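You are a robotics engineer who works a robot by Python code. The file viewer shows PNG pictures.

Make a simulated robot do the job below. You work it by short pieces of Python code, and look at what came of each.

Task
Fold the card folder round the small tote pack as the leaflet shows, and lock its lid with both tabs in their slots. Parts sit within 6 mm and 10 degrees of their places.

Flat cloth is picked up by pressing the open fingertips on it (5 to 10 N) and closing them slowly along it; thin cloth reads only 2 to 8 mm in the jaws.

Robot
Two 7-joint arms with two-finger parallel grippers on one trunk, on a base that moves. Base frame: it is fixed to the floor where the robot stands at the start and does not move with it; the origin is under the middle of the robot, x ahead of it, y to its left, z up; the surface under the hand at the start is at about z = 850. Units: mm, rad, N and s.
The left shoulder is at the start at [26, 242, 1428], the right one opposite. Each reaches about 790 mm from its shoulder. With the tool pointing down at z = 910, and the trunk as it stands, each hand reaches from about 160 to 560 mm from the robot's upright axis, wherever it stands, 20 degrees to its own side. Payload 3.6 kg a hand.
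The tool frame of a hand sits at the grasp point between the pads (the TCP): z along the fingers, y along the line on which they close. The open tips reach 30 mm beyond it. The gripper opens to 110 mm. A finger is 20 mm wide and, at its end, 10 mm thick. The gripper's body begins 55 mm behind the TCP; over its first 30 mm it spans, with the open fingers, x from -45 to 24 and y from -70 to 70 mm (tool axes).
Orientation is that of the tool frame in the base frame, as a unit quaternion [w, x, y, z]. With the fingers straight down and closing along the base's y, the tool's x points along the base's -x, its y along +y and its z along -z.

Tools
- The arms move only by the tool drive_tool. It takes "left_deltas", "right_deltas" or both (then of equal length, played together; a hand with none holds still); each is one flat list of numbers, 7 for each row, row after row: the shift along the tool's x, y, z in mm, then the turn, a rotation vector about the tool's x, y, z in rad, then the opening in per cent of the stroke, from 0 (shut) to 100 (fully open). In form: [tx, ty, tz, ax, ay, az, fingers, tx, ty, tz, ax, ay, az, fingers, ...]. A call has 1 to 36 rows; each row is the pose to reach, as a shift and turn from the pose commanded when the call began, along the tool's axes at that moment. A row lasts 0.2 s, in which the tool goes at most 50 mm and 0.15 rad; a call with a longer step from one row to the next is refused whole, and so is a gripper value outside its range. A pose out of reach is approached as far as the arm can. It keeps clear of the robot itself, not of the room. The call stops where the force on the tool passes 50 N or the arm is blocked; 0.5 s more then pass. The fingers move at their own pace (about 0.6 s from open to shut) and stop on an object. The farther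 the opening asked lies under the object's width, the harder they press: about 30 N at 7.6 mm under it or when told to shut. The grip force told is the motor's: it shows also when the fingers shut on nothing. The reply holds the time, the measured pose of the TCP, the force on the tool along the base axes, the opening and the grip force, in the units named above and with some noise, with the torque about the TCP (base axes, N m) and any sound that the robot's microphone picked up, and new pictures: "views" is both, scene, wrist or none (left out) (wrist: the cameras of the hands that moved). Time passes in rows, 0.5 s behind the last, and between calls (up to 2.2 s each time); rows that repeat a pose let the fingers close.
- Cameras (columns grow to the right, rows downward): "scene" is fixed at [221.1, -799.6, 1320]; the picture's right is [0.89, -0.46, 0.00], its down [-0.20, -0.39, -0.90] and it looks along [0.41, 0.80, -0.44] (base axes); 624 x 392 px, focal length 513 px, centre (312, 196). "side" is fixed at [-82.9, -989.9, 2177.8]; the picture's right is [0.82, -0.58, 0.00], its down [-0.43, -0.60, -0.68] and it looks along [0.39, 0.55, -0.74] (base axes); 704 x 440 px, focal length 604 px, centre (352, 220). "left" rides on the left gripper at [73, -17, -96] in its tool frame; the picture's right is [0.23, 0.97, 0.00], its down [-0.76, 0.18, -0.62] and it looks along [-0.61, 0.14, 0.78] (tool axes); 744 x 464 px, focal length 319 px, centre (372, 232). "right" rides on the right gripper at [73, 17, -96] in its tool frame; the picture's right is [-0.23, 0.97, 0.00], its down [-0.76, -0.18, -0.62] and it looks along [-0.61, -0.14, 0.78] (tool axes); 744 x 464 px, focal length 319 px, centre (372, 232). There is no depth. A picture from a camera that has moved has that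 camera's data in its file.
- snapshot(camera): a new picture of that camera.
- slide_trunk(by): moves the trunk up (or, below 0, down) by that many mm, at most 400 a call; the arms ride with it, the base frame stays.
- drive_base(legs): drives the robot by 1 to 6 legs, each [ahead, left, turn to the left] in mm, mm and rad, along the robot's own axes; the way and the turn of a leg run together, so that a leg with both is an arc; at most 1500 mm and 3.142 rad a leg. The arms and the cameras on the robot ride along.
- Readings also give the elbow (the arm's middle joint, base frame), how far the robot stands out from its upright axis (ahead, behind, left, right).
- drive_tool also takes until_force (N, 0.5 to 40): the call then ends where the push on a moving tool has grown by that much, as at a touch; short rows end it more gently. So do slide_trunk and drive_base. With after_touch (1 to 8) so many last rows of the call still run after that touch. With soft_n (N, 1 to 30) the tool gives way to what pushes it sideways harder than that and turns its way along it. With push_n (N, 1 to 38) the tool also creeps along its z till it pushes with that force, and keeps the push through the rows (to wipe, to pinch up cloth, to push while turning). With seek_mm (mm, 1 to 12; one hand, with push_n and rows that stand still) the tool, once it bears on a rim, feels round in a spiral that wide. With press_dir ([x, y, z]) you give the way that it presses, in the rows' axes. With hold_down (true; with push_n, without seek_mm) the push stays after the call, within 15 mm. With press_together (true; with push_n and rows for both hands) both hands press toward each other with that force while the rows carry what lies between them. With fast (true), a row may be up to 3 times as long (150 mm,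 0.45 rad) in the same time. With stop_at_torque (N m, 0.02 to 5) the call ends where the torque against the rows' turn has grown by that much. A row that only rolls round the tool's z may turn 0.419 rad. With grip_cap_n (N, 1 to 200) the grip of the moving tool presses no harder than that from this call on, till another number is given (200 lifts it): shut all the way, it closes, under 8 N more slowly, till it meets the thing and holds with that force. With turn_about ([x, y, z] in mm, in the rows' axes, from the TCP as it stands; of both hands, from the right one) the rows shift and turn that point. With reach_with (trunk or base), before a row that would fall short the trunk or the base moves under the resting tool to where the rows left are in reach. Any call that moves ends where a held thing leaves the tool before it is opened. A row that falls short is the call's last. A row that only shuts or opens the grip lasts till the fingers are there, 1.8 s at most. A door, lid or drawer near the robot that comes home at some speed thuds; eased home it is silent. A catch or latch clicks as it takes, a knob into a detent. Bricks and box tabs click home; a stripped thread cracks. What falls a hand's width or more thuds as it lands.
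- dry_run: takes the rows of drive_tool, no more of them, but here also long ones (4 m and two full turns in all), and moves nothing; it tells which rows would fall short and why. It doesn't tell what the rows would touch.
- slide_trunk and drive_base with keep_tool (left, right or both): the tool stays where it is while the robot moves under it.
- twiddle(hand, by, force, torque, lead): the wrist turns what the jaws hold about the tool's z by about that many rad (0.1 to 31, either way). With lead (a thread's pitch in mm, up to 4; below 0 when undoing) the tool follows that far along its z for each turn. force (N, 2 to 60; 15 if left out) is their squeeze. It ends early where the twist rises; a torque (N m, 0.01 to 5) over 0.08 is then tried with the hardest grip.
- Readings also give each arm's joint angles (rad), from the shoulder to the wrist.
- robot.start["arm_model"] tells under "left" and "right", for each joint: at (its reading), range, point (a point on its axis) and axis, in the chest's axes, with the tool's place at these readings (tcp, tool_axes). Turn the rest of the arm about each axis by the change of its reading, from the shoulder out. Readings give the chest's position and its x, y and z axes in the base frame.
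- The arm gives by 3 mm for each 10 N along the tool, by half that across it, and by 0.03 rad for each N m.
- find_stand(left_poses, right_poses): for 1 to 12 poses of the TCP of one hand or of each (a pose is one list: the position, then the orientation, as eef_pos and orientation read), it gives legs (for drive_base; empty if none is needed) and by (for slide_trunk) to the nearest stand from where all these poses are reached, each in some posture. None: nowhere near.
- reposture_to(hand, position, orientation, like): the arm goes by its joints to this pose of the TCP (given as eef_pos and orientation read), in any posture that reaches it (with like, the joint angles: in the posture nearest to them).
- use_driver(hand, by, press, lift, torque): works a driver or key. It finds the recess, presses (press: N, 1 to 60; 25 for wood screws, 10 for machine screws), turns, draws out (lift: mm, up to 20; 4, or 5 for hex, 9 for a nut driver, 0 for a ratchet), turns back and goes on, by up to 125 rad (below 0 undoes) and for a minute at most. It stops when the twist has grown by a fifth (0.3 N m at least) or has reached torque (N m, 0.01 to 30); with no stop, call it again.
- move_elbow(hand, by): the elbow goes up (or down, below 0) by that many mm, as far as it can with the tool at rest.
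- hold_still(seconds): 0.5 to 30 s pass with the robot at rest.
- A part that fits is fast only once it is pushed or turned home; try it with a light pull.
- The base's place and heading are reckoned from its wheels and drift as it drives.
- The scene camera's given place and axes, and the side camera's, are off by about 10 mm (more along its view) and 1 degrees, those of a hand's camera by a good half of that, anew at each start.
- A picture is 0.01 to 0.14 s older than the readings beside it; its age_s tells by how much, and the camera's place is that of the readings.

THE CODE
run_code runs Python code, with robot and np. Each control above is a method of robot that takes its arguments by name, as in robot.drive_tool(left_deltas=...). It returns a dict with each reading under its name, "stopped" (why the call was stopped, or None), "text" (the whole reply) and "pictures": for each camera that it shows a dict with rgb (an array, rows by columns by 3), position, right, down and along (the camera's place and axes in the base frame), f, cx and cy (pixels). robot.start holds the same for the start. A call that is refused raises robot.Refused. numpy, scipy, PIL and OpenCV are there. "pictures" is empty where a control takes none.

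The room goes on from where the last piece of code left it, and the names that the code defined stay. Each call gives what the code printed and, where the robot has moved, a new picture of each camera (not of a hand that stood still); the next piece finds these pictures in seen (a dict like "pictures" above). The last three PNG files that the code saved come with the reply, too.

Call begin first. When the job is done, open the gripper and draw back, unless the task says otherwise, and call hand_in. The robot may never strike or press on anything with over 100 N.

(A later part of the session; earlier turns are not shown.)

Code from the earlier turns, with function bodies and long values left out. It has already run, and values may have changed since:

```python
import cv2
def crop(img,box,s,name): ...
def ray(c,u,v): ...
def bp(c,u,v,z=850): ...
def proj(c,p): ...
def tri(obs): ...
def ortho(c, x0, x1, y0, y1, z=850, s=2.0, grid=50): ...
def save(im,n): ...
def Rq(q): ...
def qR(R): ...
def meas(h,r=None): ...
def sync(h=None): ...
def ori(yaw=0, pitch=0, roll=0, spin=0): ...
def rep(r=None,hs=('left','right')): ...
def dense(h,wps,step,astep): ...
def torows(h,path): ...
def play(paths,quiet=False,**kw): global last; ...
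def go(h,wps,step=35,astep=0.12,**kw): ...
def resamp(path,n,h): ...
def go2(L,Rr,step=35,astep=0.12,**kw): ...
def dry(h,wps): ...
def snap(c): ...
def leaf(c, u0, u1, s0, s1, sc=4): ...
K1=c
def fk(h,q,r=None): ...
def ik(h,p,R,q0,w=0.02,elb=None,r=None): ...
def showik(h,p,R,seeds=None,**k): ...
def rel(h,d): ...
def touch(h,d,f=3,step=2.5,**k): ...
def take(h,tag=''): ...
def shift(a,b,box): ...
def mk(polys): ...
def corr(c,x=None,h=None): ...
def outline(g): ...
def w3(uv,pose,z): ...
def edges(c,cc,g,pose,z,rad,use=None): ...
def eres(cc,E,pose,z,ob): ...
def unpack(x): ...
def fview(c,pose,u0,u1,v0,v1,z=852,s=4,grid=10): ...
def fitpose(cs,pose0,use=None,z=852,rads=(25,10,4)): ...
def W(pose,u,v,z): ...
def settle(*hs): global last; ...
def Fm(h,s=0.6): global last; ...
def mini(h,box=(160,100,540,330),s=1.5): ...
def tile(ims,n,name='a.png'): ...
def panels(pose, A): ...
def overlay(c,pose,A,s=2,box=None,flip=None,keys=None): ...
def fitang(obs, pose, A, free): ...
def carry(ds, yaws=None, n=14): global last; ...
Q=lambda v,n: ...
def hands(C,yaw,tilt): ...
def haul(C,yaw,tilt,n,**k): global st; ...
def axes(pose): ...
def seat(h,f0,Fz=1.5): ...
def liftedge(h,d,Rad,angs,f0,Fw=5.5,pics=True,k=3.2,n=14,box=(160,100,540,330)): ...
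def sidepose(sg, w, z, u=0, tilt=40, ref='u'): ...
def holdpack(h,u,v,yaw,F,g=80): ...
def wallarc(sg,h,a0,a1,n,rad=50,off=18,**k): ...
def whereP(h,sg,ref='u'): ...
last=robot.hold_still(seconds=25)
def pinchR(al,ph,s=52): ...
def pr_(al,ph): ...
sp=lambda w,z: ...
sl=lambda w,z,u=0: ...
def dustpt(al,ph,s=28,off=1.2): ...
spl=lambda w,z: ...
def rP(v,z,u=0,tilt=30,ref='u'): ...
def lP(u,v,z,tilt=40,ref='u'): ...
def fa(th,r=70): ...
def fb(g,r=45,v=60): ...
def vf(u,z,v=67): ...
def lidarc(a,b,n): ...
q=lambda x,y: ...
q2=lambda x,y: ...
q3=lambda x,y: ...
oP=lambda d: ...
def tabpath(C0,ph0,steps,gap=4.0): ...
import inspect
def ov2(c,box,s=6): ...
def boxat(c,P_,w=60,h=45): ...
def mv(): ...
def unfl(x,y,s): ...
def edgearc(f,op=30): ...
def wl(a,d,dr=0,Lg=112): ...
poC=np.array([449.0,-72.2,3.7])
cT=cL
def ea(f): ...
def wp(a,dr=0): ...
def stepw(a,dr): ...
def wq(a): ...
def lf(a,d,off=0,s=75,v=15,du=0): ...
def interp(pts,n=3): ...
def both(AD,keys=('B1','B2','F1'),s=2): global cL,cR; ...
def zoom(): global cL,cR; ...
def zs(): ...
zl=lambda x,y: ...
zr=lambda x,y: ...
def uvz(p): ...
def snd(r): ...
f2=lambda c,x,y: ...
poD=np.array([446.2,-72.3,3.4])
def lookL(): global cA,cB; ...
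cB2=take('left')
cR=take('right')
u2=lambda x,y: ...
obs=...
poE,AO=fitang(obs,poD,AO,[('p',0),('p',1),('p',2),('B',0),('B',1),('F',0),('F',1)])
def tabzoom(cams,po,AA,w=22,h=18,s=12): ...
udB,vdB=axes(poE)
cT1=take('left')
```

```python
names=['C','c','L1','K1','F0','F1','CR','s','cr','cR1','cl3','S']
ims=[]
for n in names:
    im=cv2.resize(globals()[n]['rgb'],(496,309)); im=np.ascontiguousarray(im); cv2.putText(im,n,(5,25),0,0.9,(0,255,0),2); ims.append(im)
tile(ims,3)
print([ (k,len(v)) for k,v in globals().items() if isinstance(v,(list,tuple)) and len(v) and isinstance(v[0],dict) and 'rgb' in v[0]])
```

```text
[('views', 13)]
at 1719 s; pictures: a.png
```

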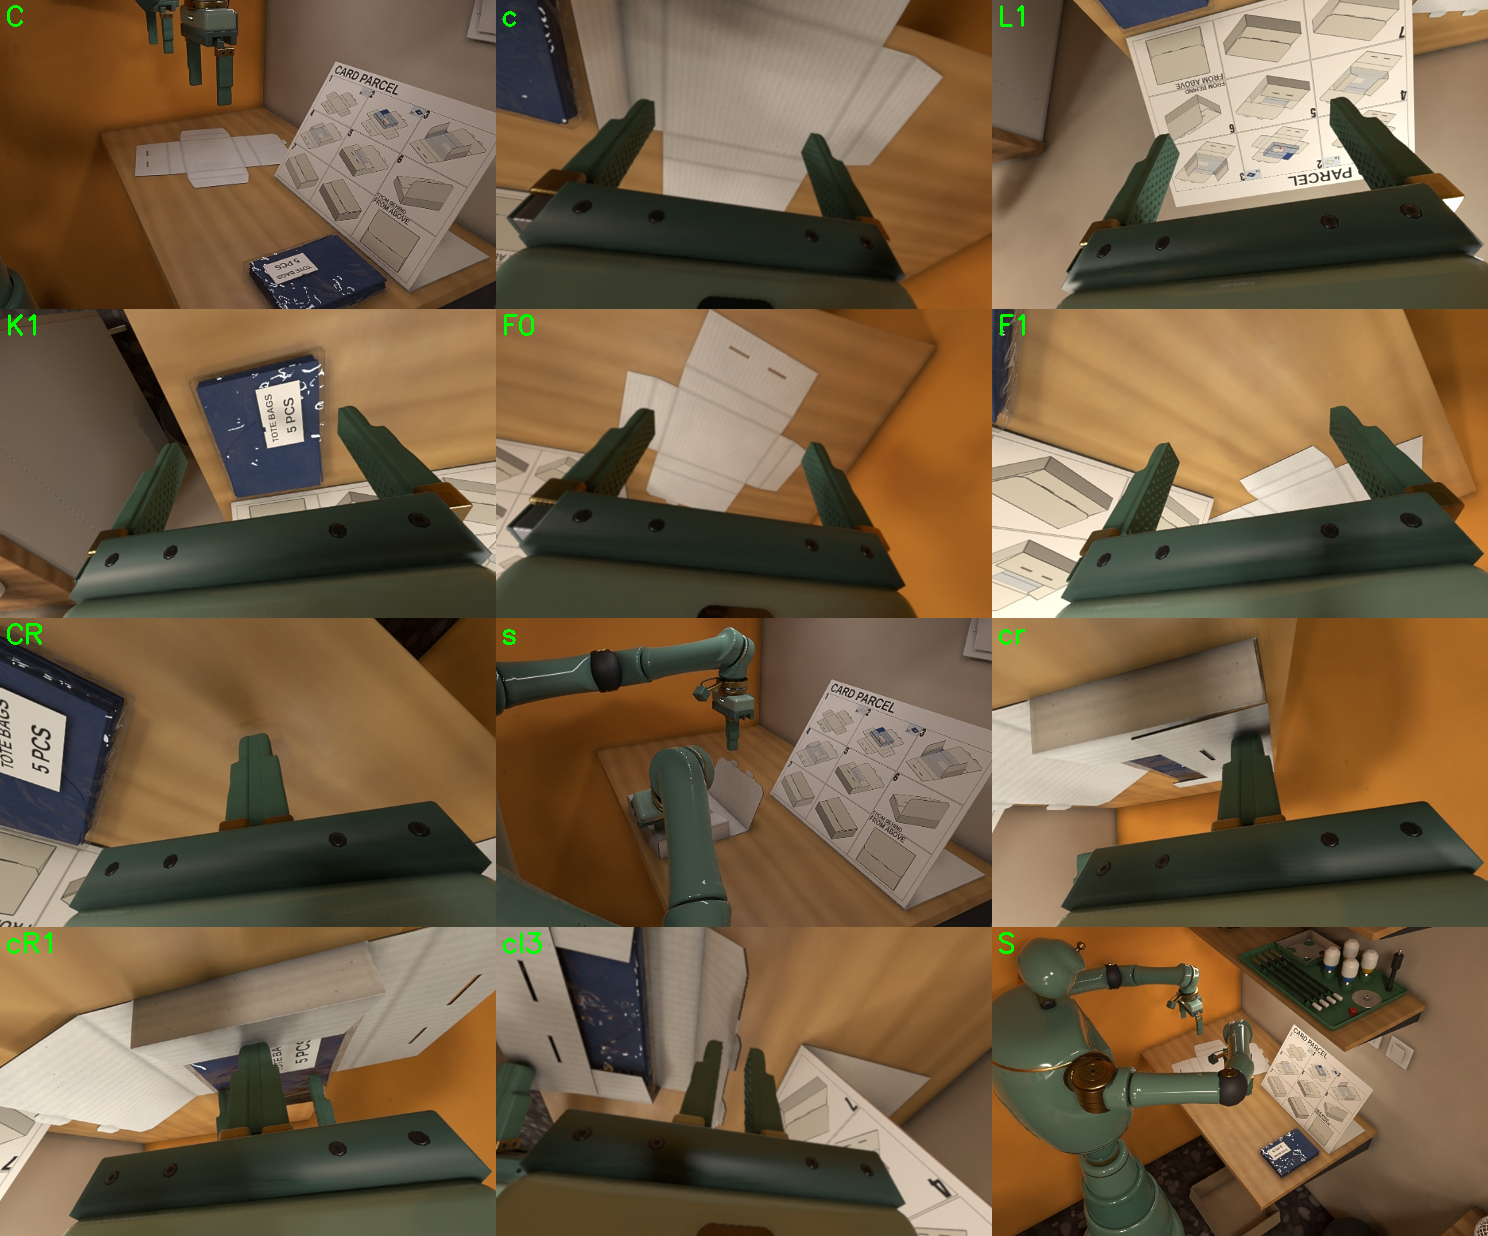

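```python
K1.setdefault('hand','right')
ctr=bp(corr(K1),390,180,880); print(ctr)
pk=[ctr[0],ctr[1],0]
save(fview(K1,pk,-115,115,-95,95,z=879,s=4),'a.png')
```

```text
[ 533.  -392.8  880. ]
at 1719 s; pictures: a.png
```

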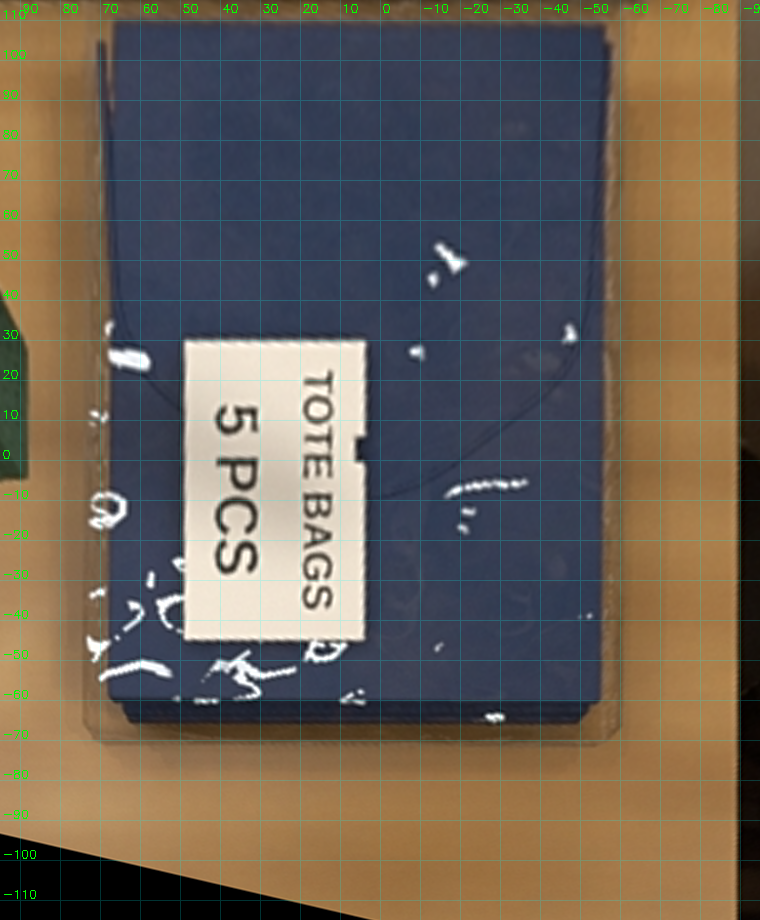

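```python
go('right',[(rel('right',[0,-70,10]),)],quiet=True)
go('left',[(W(poE,10,-50,1000),ori(3-90,-5),100)],quiet=True)
robot.hold_still(seconds=1); cT3=take('left')
go('left',[(W(poE,50,-10,1020),ori(3-45,-5),100),(W(poE,70,15,1010),ori(3,-5),100)],quiet=True)
robot.hold_still(seconds=1); cT4=take('left')
print(uvz(corr(cT1)['position']),uvz(corr(cT3)['position']),uvz(corr(cT4)['position']))
save(overlay(cT3,poE,AO,s=2,flip=True,keys=('F1','B1','B2')),'a.png');save(overlay(cT4,poE,AO,s=2,flip=True,keys=('F1','B1','B2')),'b.png')
save(np.hstack([fview(c_,poE,-30,30,-70,30,z=880,s=5) for c_ in (cT1,cT3,cT4)]),'c.png')
```

```text
[ -4.9  93.7 267. ] [ -1.   23.2 258. ] [  2.7   3.  268.2]
at 1726 s; pictures: scene, right, left, side, a.png, b.png, c.png
```

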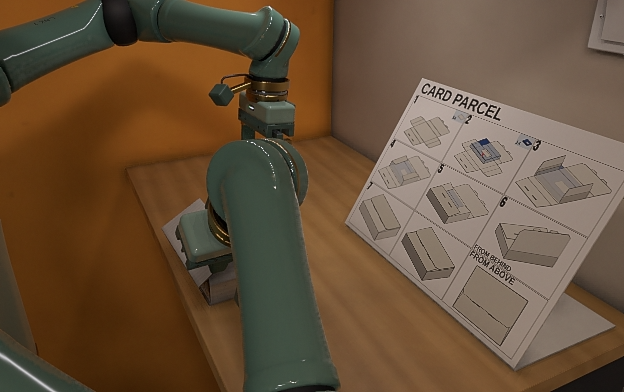

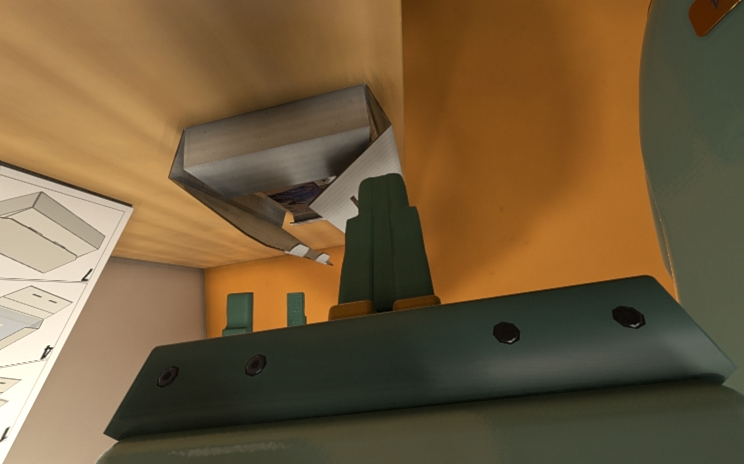

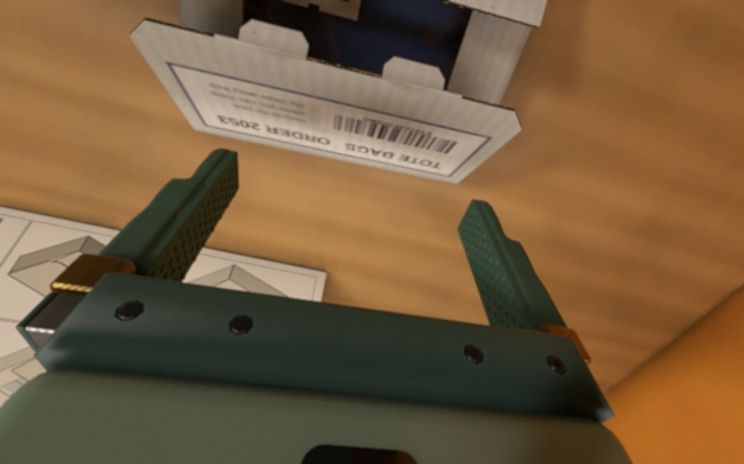

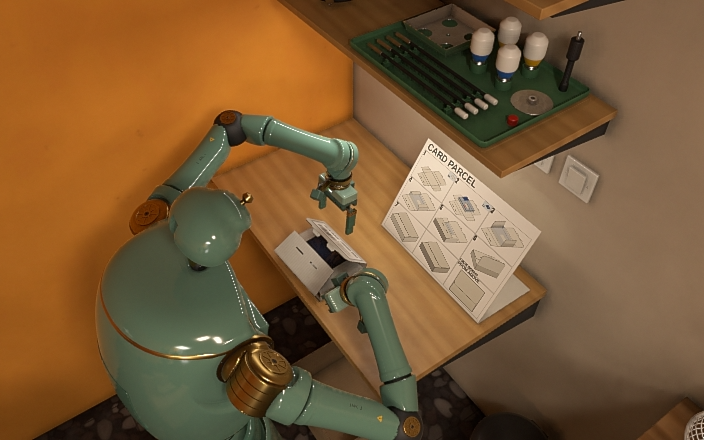

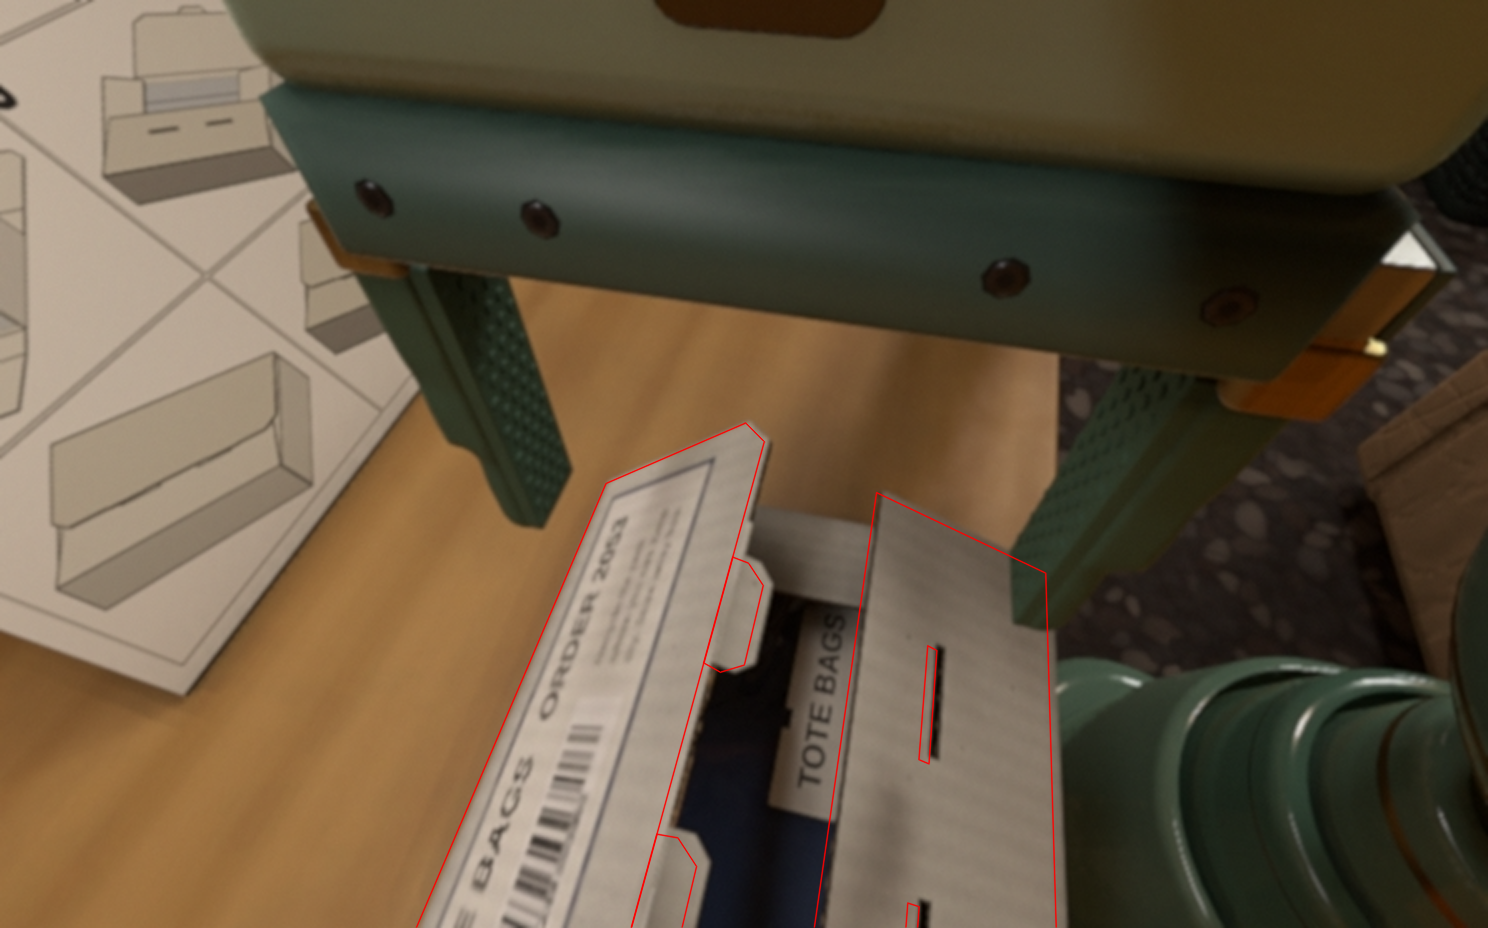

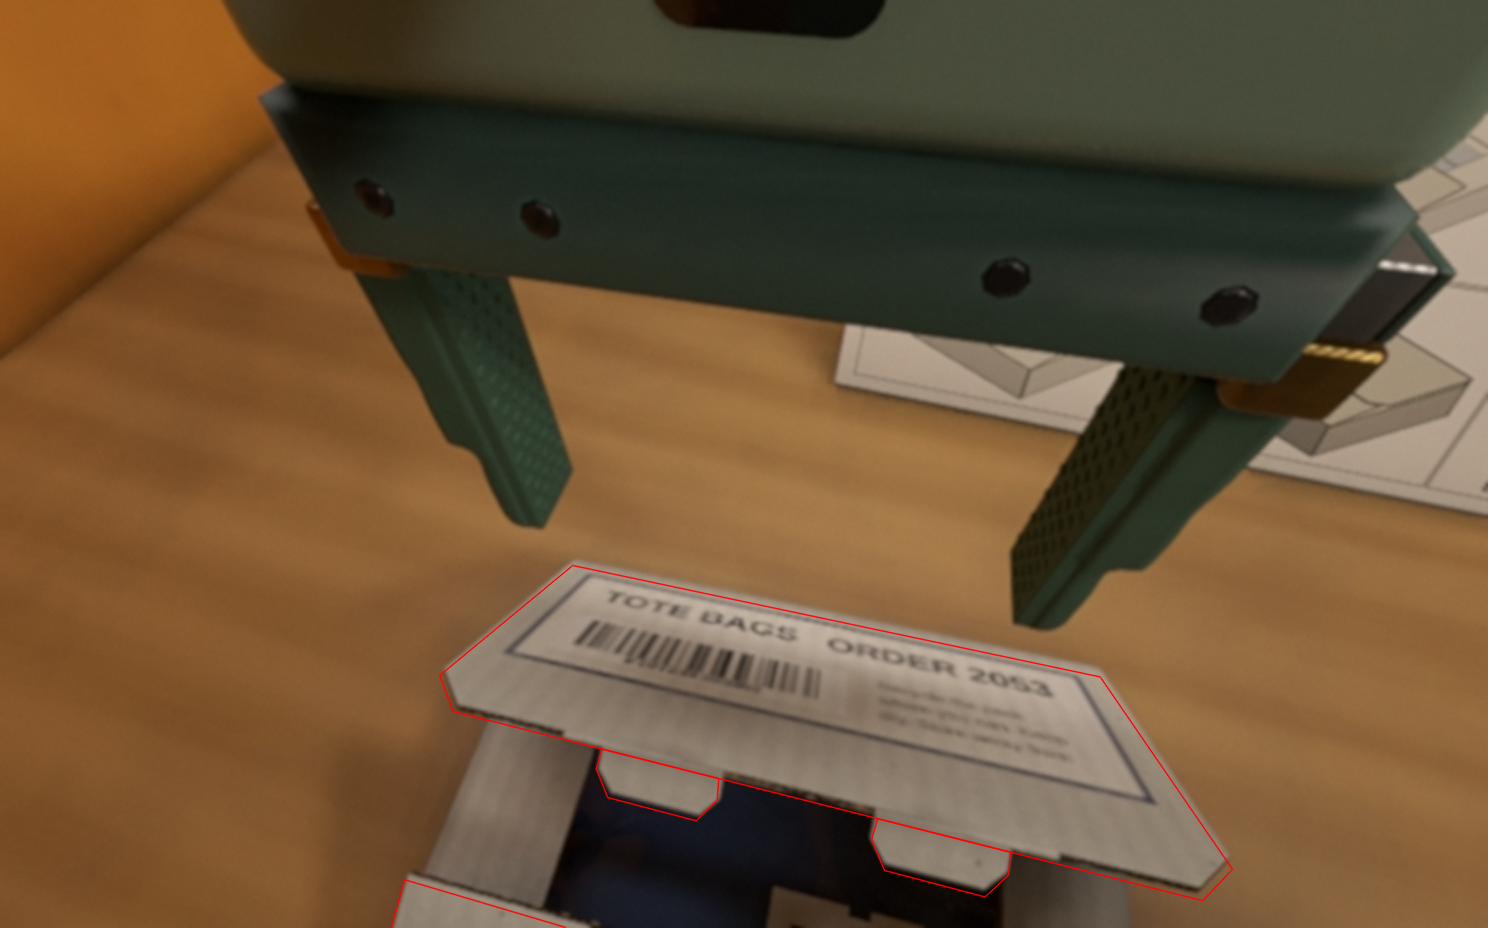

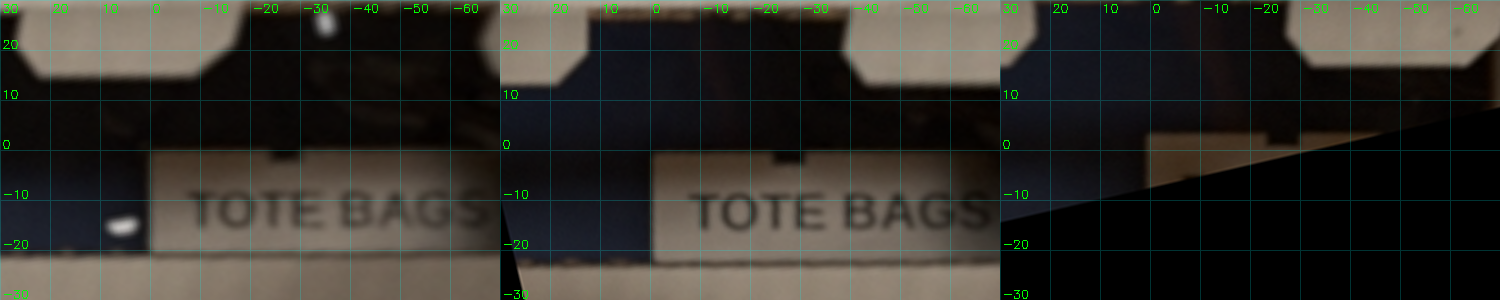

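```python
go('left',[(W(poE,80,90,1010),ori(3-45,10),0),(W(poE,86,150,970),ori(3-90,30),0),(*lP(86,115,24,30,'u'),0),(*lP(86,103,24,30,'u'),0)],quiet=True)
go('right',[(*rP(-150,70,50,30,'u'),0),(*rP(-125,29,50,30,'u'),0),(*rP(-114,29,50,30,'u'),0)],quiet=True)
go('left',[(*lP(86,98.6,24,30,'u'),0)],step=1.5)
cL=take('left'); cR=take('right')
save(np.vstack([overlay(cL,poE,AO,s=1.5,flip=True,keys=('L','base','B0')),overlay(cR,poE,AO,s=1.5,flip=True,keys=('R','base','B0'))]),'a.png')
```

```text
t 1733.7 stopped: None stands [585.0, 272.0, 559.0, 393.0]
  left p [528.1  53.5 895.1] F [ 0.  -0.2  0.2] T [-0.03, -0.04, 0.02] w 0.1 23.3 elb [ 266.   284.1 1070.1] j [1.33, 0.99, -1.23, 1.61, 2.22, -1.49, -0.58]
at 1734 s; pictures: scene, right, left, side, a.png
```

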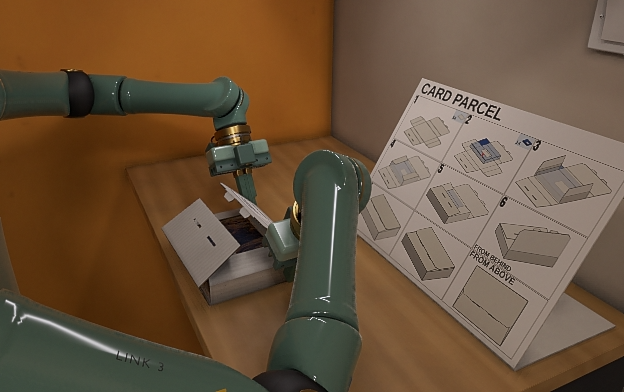

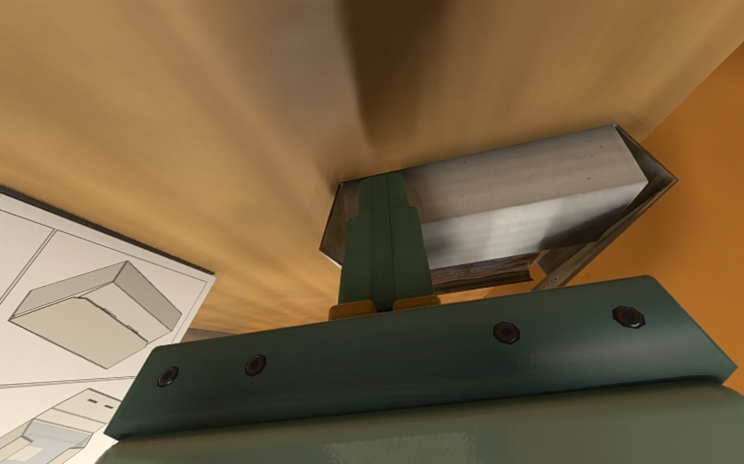

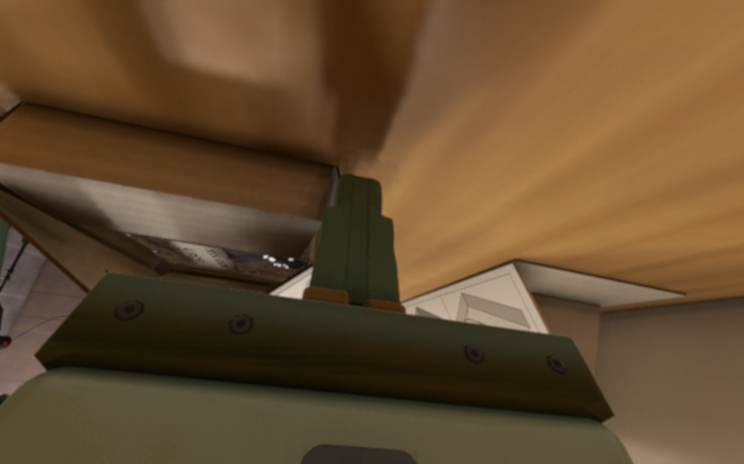

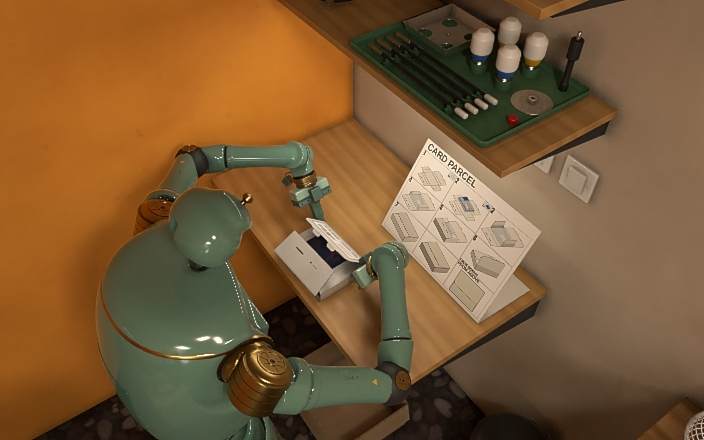

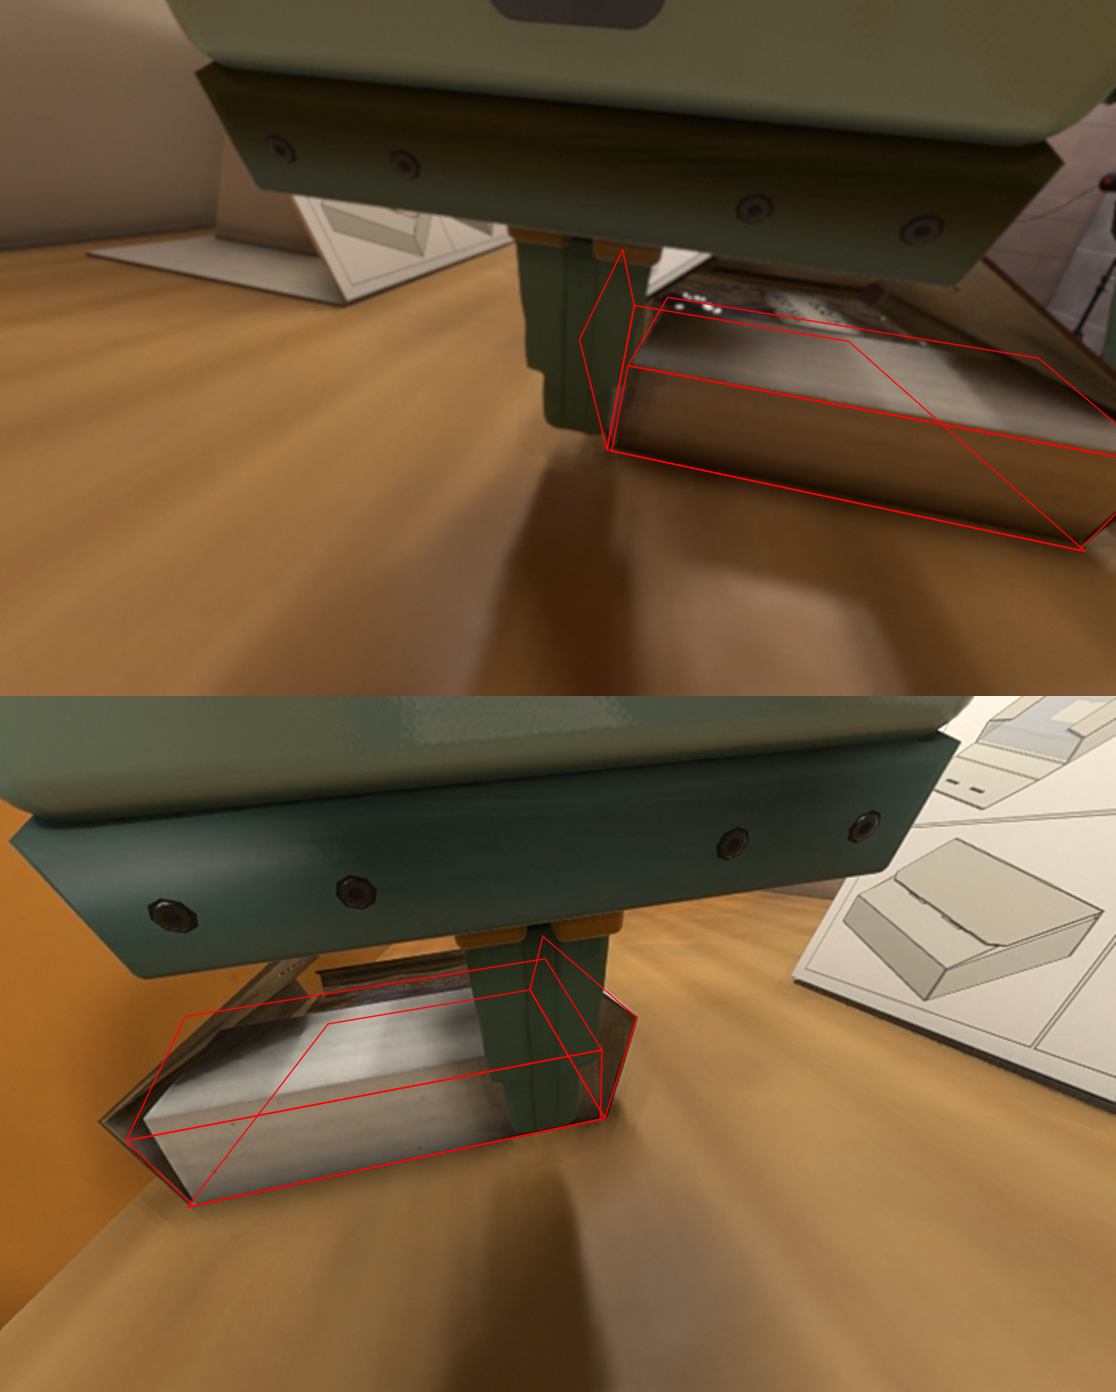

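```python
ims=[]
for v in (-106,-102,-100,-98.5,-97,-96):
    go('right',[(*rP(v,29,50,30,'u'),0)],step=1.5,quiet=True)
    F=Fm('right',0.8); p,R=meas('right'); p=p+R.apply([-10,0,30])-[poE[0],poE[1],851]
    print(v,np.round([p@udB,p@vdB,p[2]],1),F,'L',last['left_wrist_force'])
    cL=take('left'); cR=take('right')
    im=np.hstack([overlay(cL,poE,None,s=3,box=(100,220,330,290),flip=True),cv2.resize(overlay(cR,poE,{**AO,'R':[90,75]},s=2,box=(560,100,700,240),flip=True,keys=('R0','base')),(210,210))]); cv2.putText(im,str(v),(5,200),0,0.6,(255,255,0),1); ims.append(im)
    if -F@vdB>5: break
tile(ims,1)
```

```text
-106 [  48.4 -106.9   28.2] [ 0.4 -0.2  0. ] L [0.1, 0.2, -0.5]
-102 [  47.2 -102.9   28.7] [ 0.1 -0.7 -0.6] L [1.2, 0.4, 0.0]
-100 [  49.5 -100.9   29.9] [-0.1  0.2  0. ] L [0.5, -0.1, 0.3]
-98.5 [ 47.1 -98.7  28.5] [-0.2  0.3  0.1] L [-0.1, 0.5, 0.0]
-97 [ 49.1 -95.6  30. ] [ 0.1 -0.4 -0.1] L [-0.3, 0.8, -0.4]
-96 [ 49.1 -95.6  30. ] [-0.2 -1.6 -0.4] L [-0.9, 0.6, -0.3]
at 1743 s; pictures: scene, right, side, a.png
```

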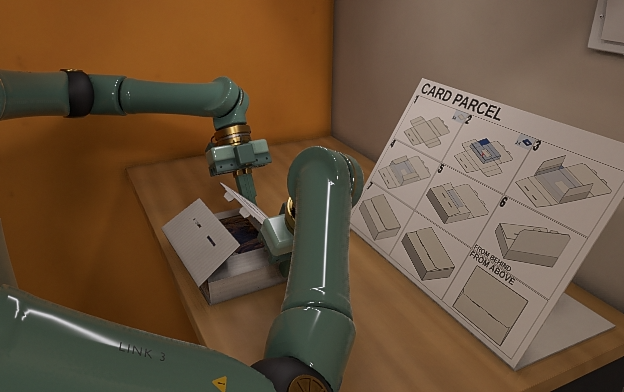

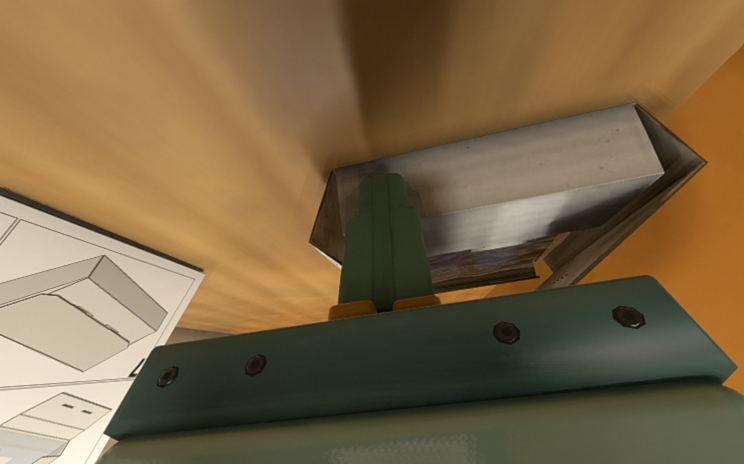

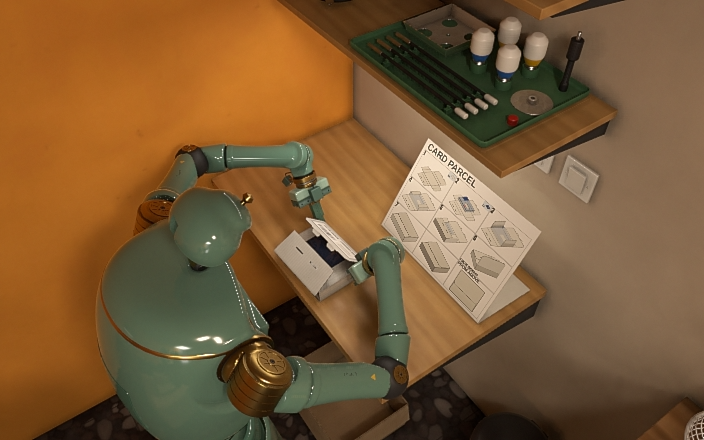

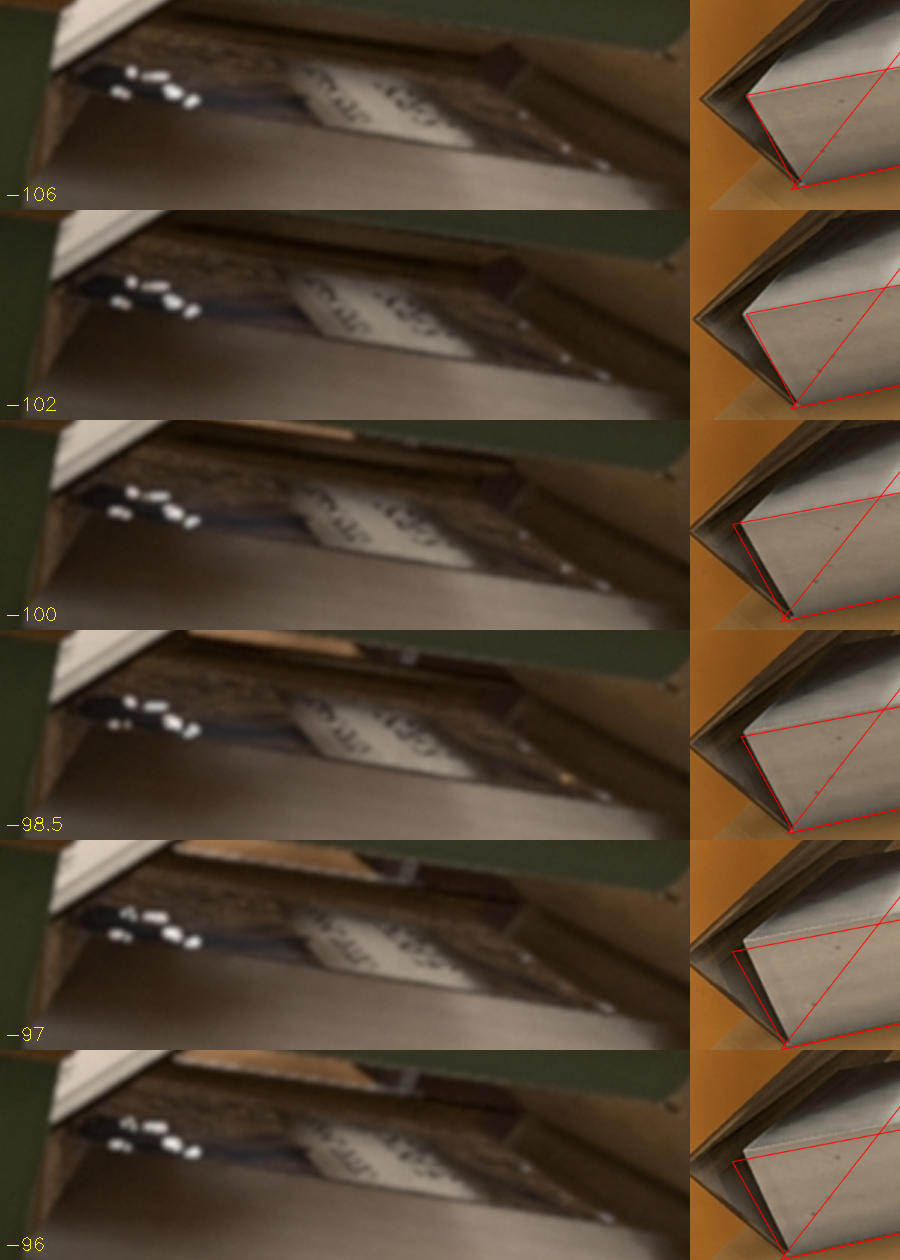

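```python
go('right',[(*rP(-95,29,50,30,'u'),0)],step=1.5,quiet=True); print(Fm('right'),last['left_wrist_force'])
go('right',[(*rP(-115,29,50,30,'u'),0)],step=4,quiet=True)
go2([(*lP(86,120,26,30,'u'),0),(W(poE,86,150,970),ori(3-90,30),0)],[(*rP(-140,50,30,35,'u'),0),(*rP(-190,80,0,40,'u'),0)],quiet=True)
go('left',[(W(poE,40,90,1020),ori(3-90,10),100),(W(poE,10,-30,1000),ori(3-90,-5),100)],quiet=True)
robot.hold_still(seconds=1); cT3=take('left')
save(overlay(cT3,poE,AO,s=2,flip=True,keys=('F1','B1','B2')),'a.png')
save(fview(cT3,poE,-30,30,-70,30,z=880,s=8),'c.png')
```

```text
[ 0.5 -0.5 -0.7] [-0.4, 1.2, -0.5]
at 1750 s; pictures: scene, right, left, side, a.png, c.png
```

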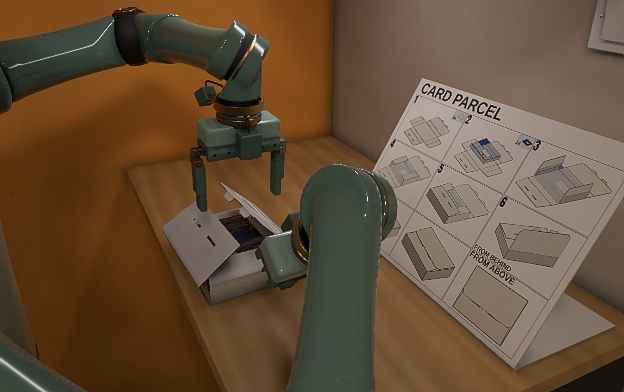

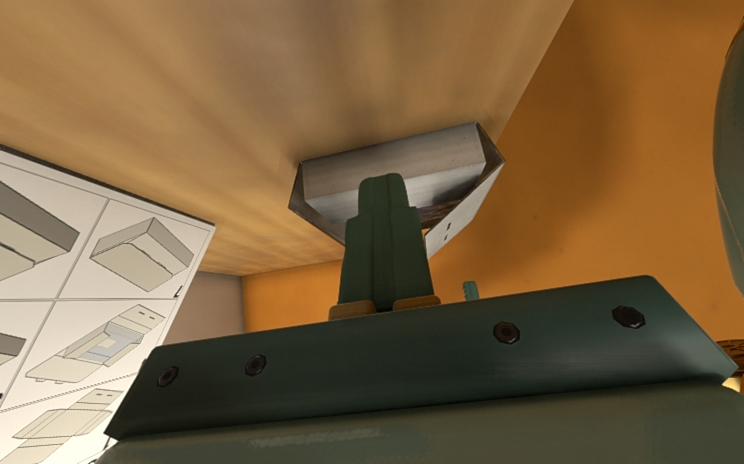

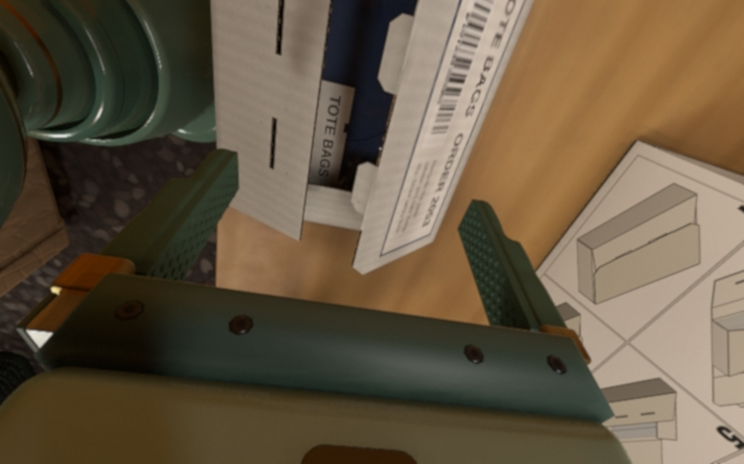

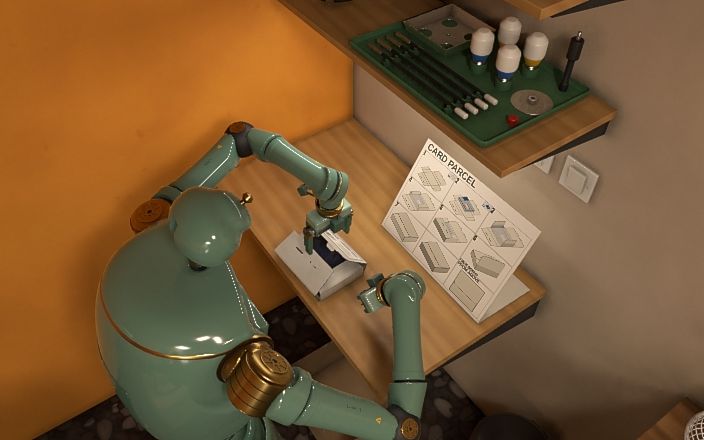

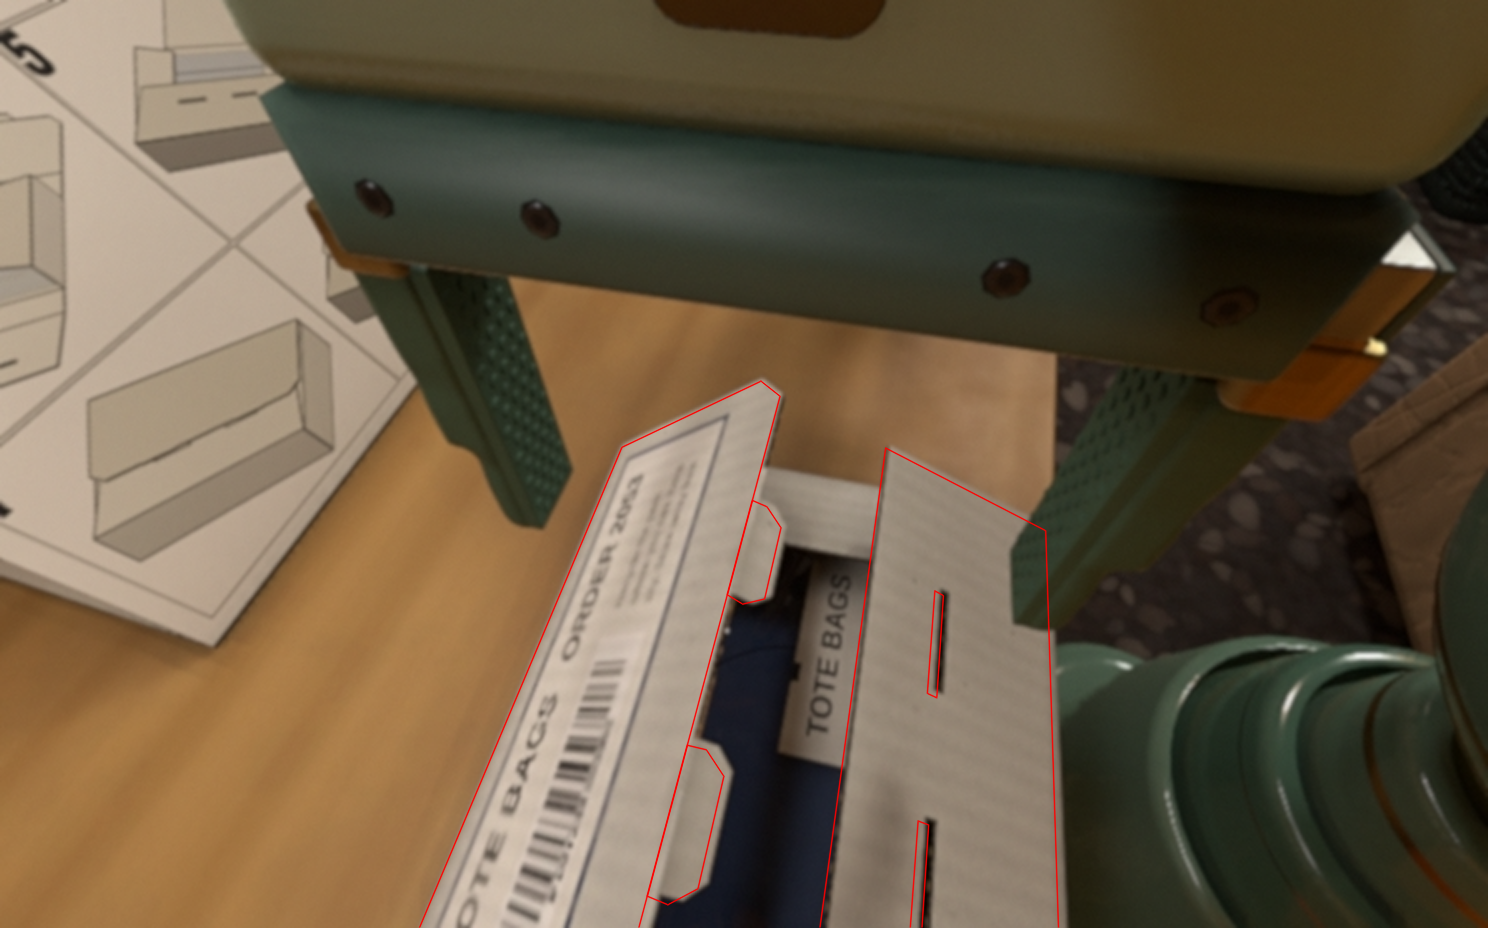

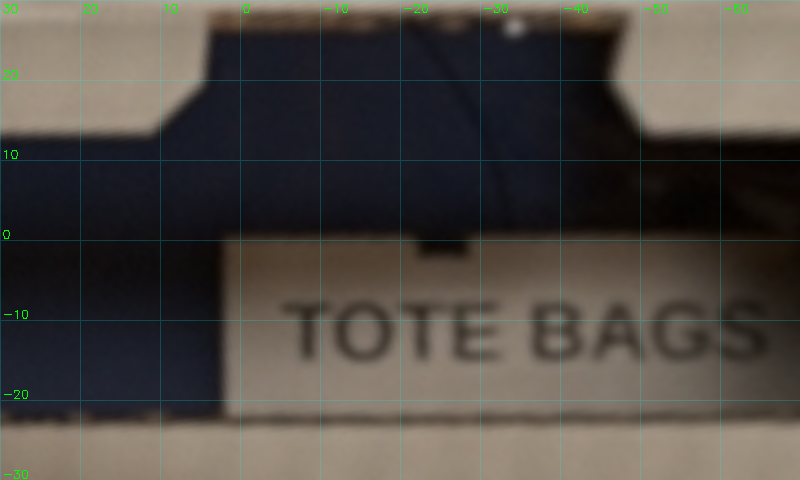

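```python
go('left',[(W(poE,50,20,1030),oP(85),100)],quiet=True)
def pf(th,al,off=0,s=28,v=-72,du=0):
    t,a=np.radians([th,al]); n=1.5+off
    u=-73.7-38.3*np.cos(t)+s*np.cos(a)-n*np.sin(a)+du; z=38.3*np.sin(t)+s*np.sin(a)+n*np.cos(a)+0.5
    return (*rP(v,z,u-9.5,40,'l'),0)
go('right',[(*rP(-150,90,-60,40,'l'),0),pf(72,33,18),pf(72,33,4)],step=20,quiet=True)
go('right',[pf(72+18*t,33*(1-t)) for t in np.linspace(0,1,10)],step=3,until_force=10)
print(Fm('right'))
AD={'L':[88,90],'R':[90,88],'F':[90,90],'B':[68.6,67.9,78]}
poD=poE.copy()
both(AD,keys=('B','F','base'))
```

```text
t 1756.0 stopped: None stands [575.0, 272.0, 460.0, 392.0]
  right p [ 397.2 -159.9  921.2] F [-0.5  0.4  2.5] T [0.04, 0.02, -0.02] w 0.0 22.6 elb [ 312.5 -528.   941.5] j [0.98, 0.34, -0.97, 2.04, 1.69, -1.69, 0.25]
[-1.3  0.2  2.4]
at 1757 s; pictures: scene, right, left, side, a.png, b.png
```

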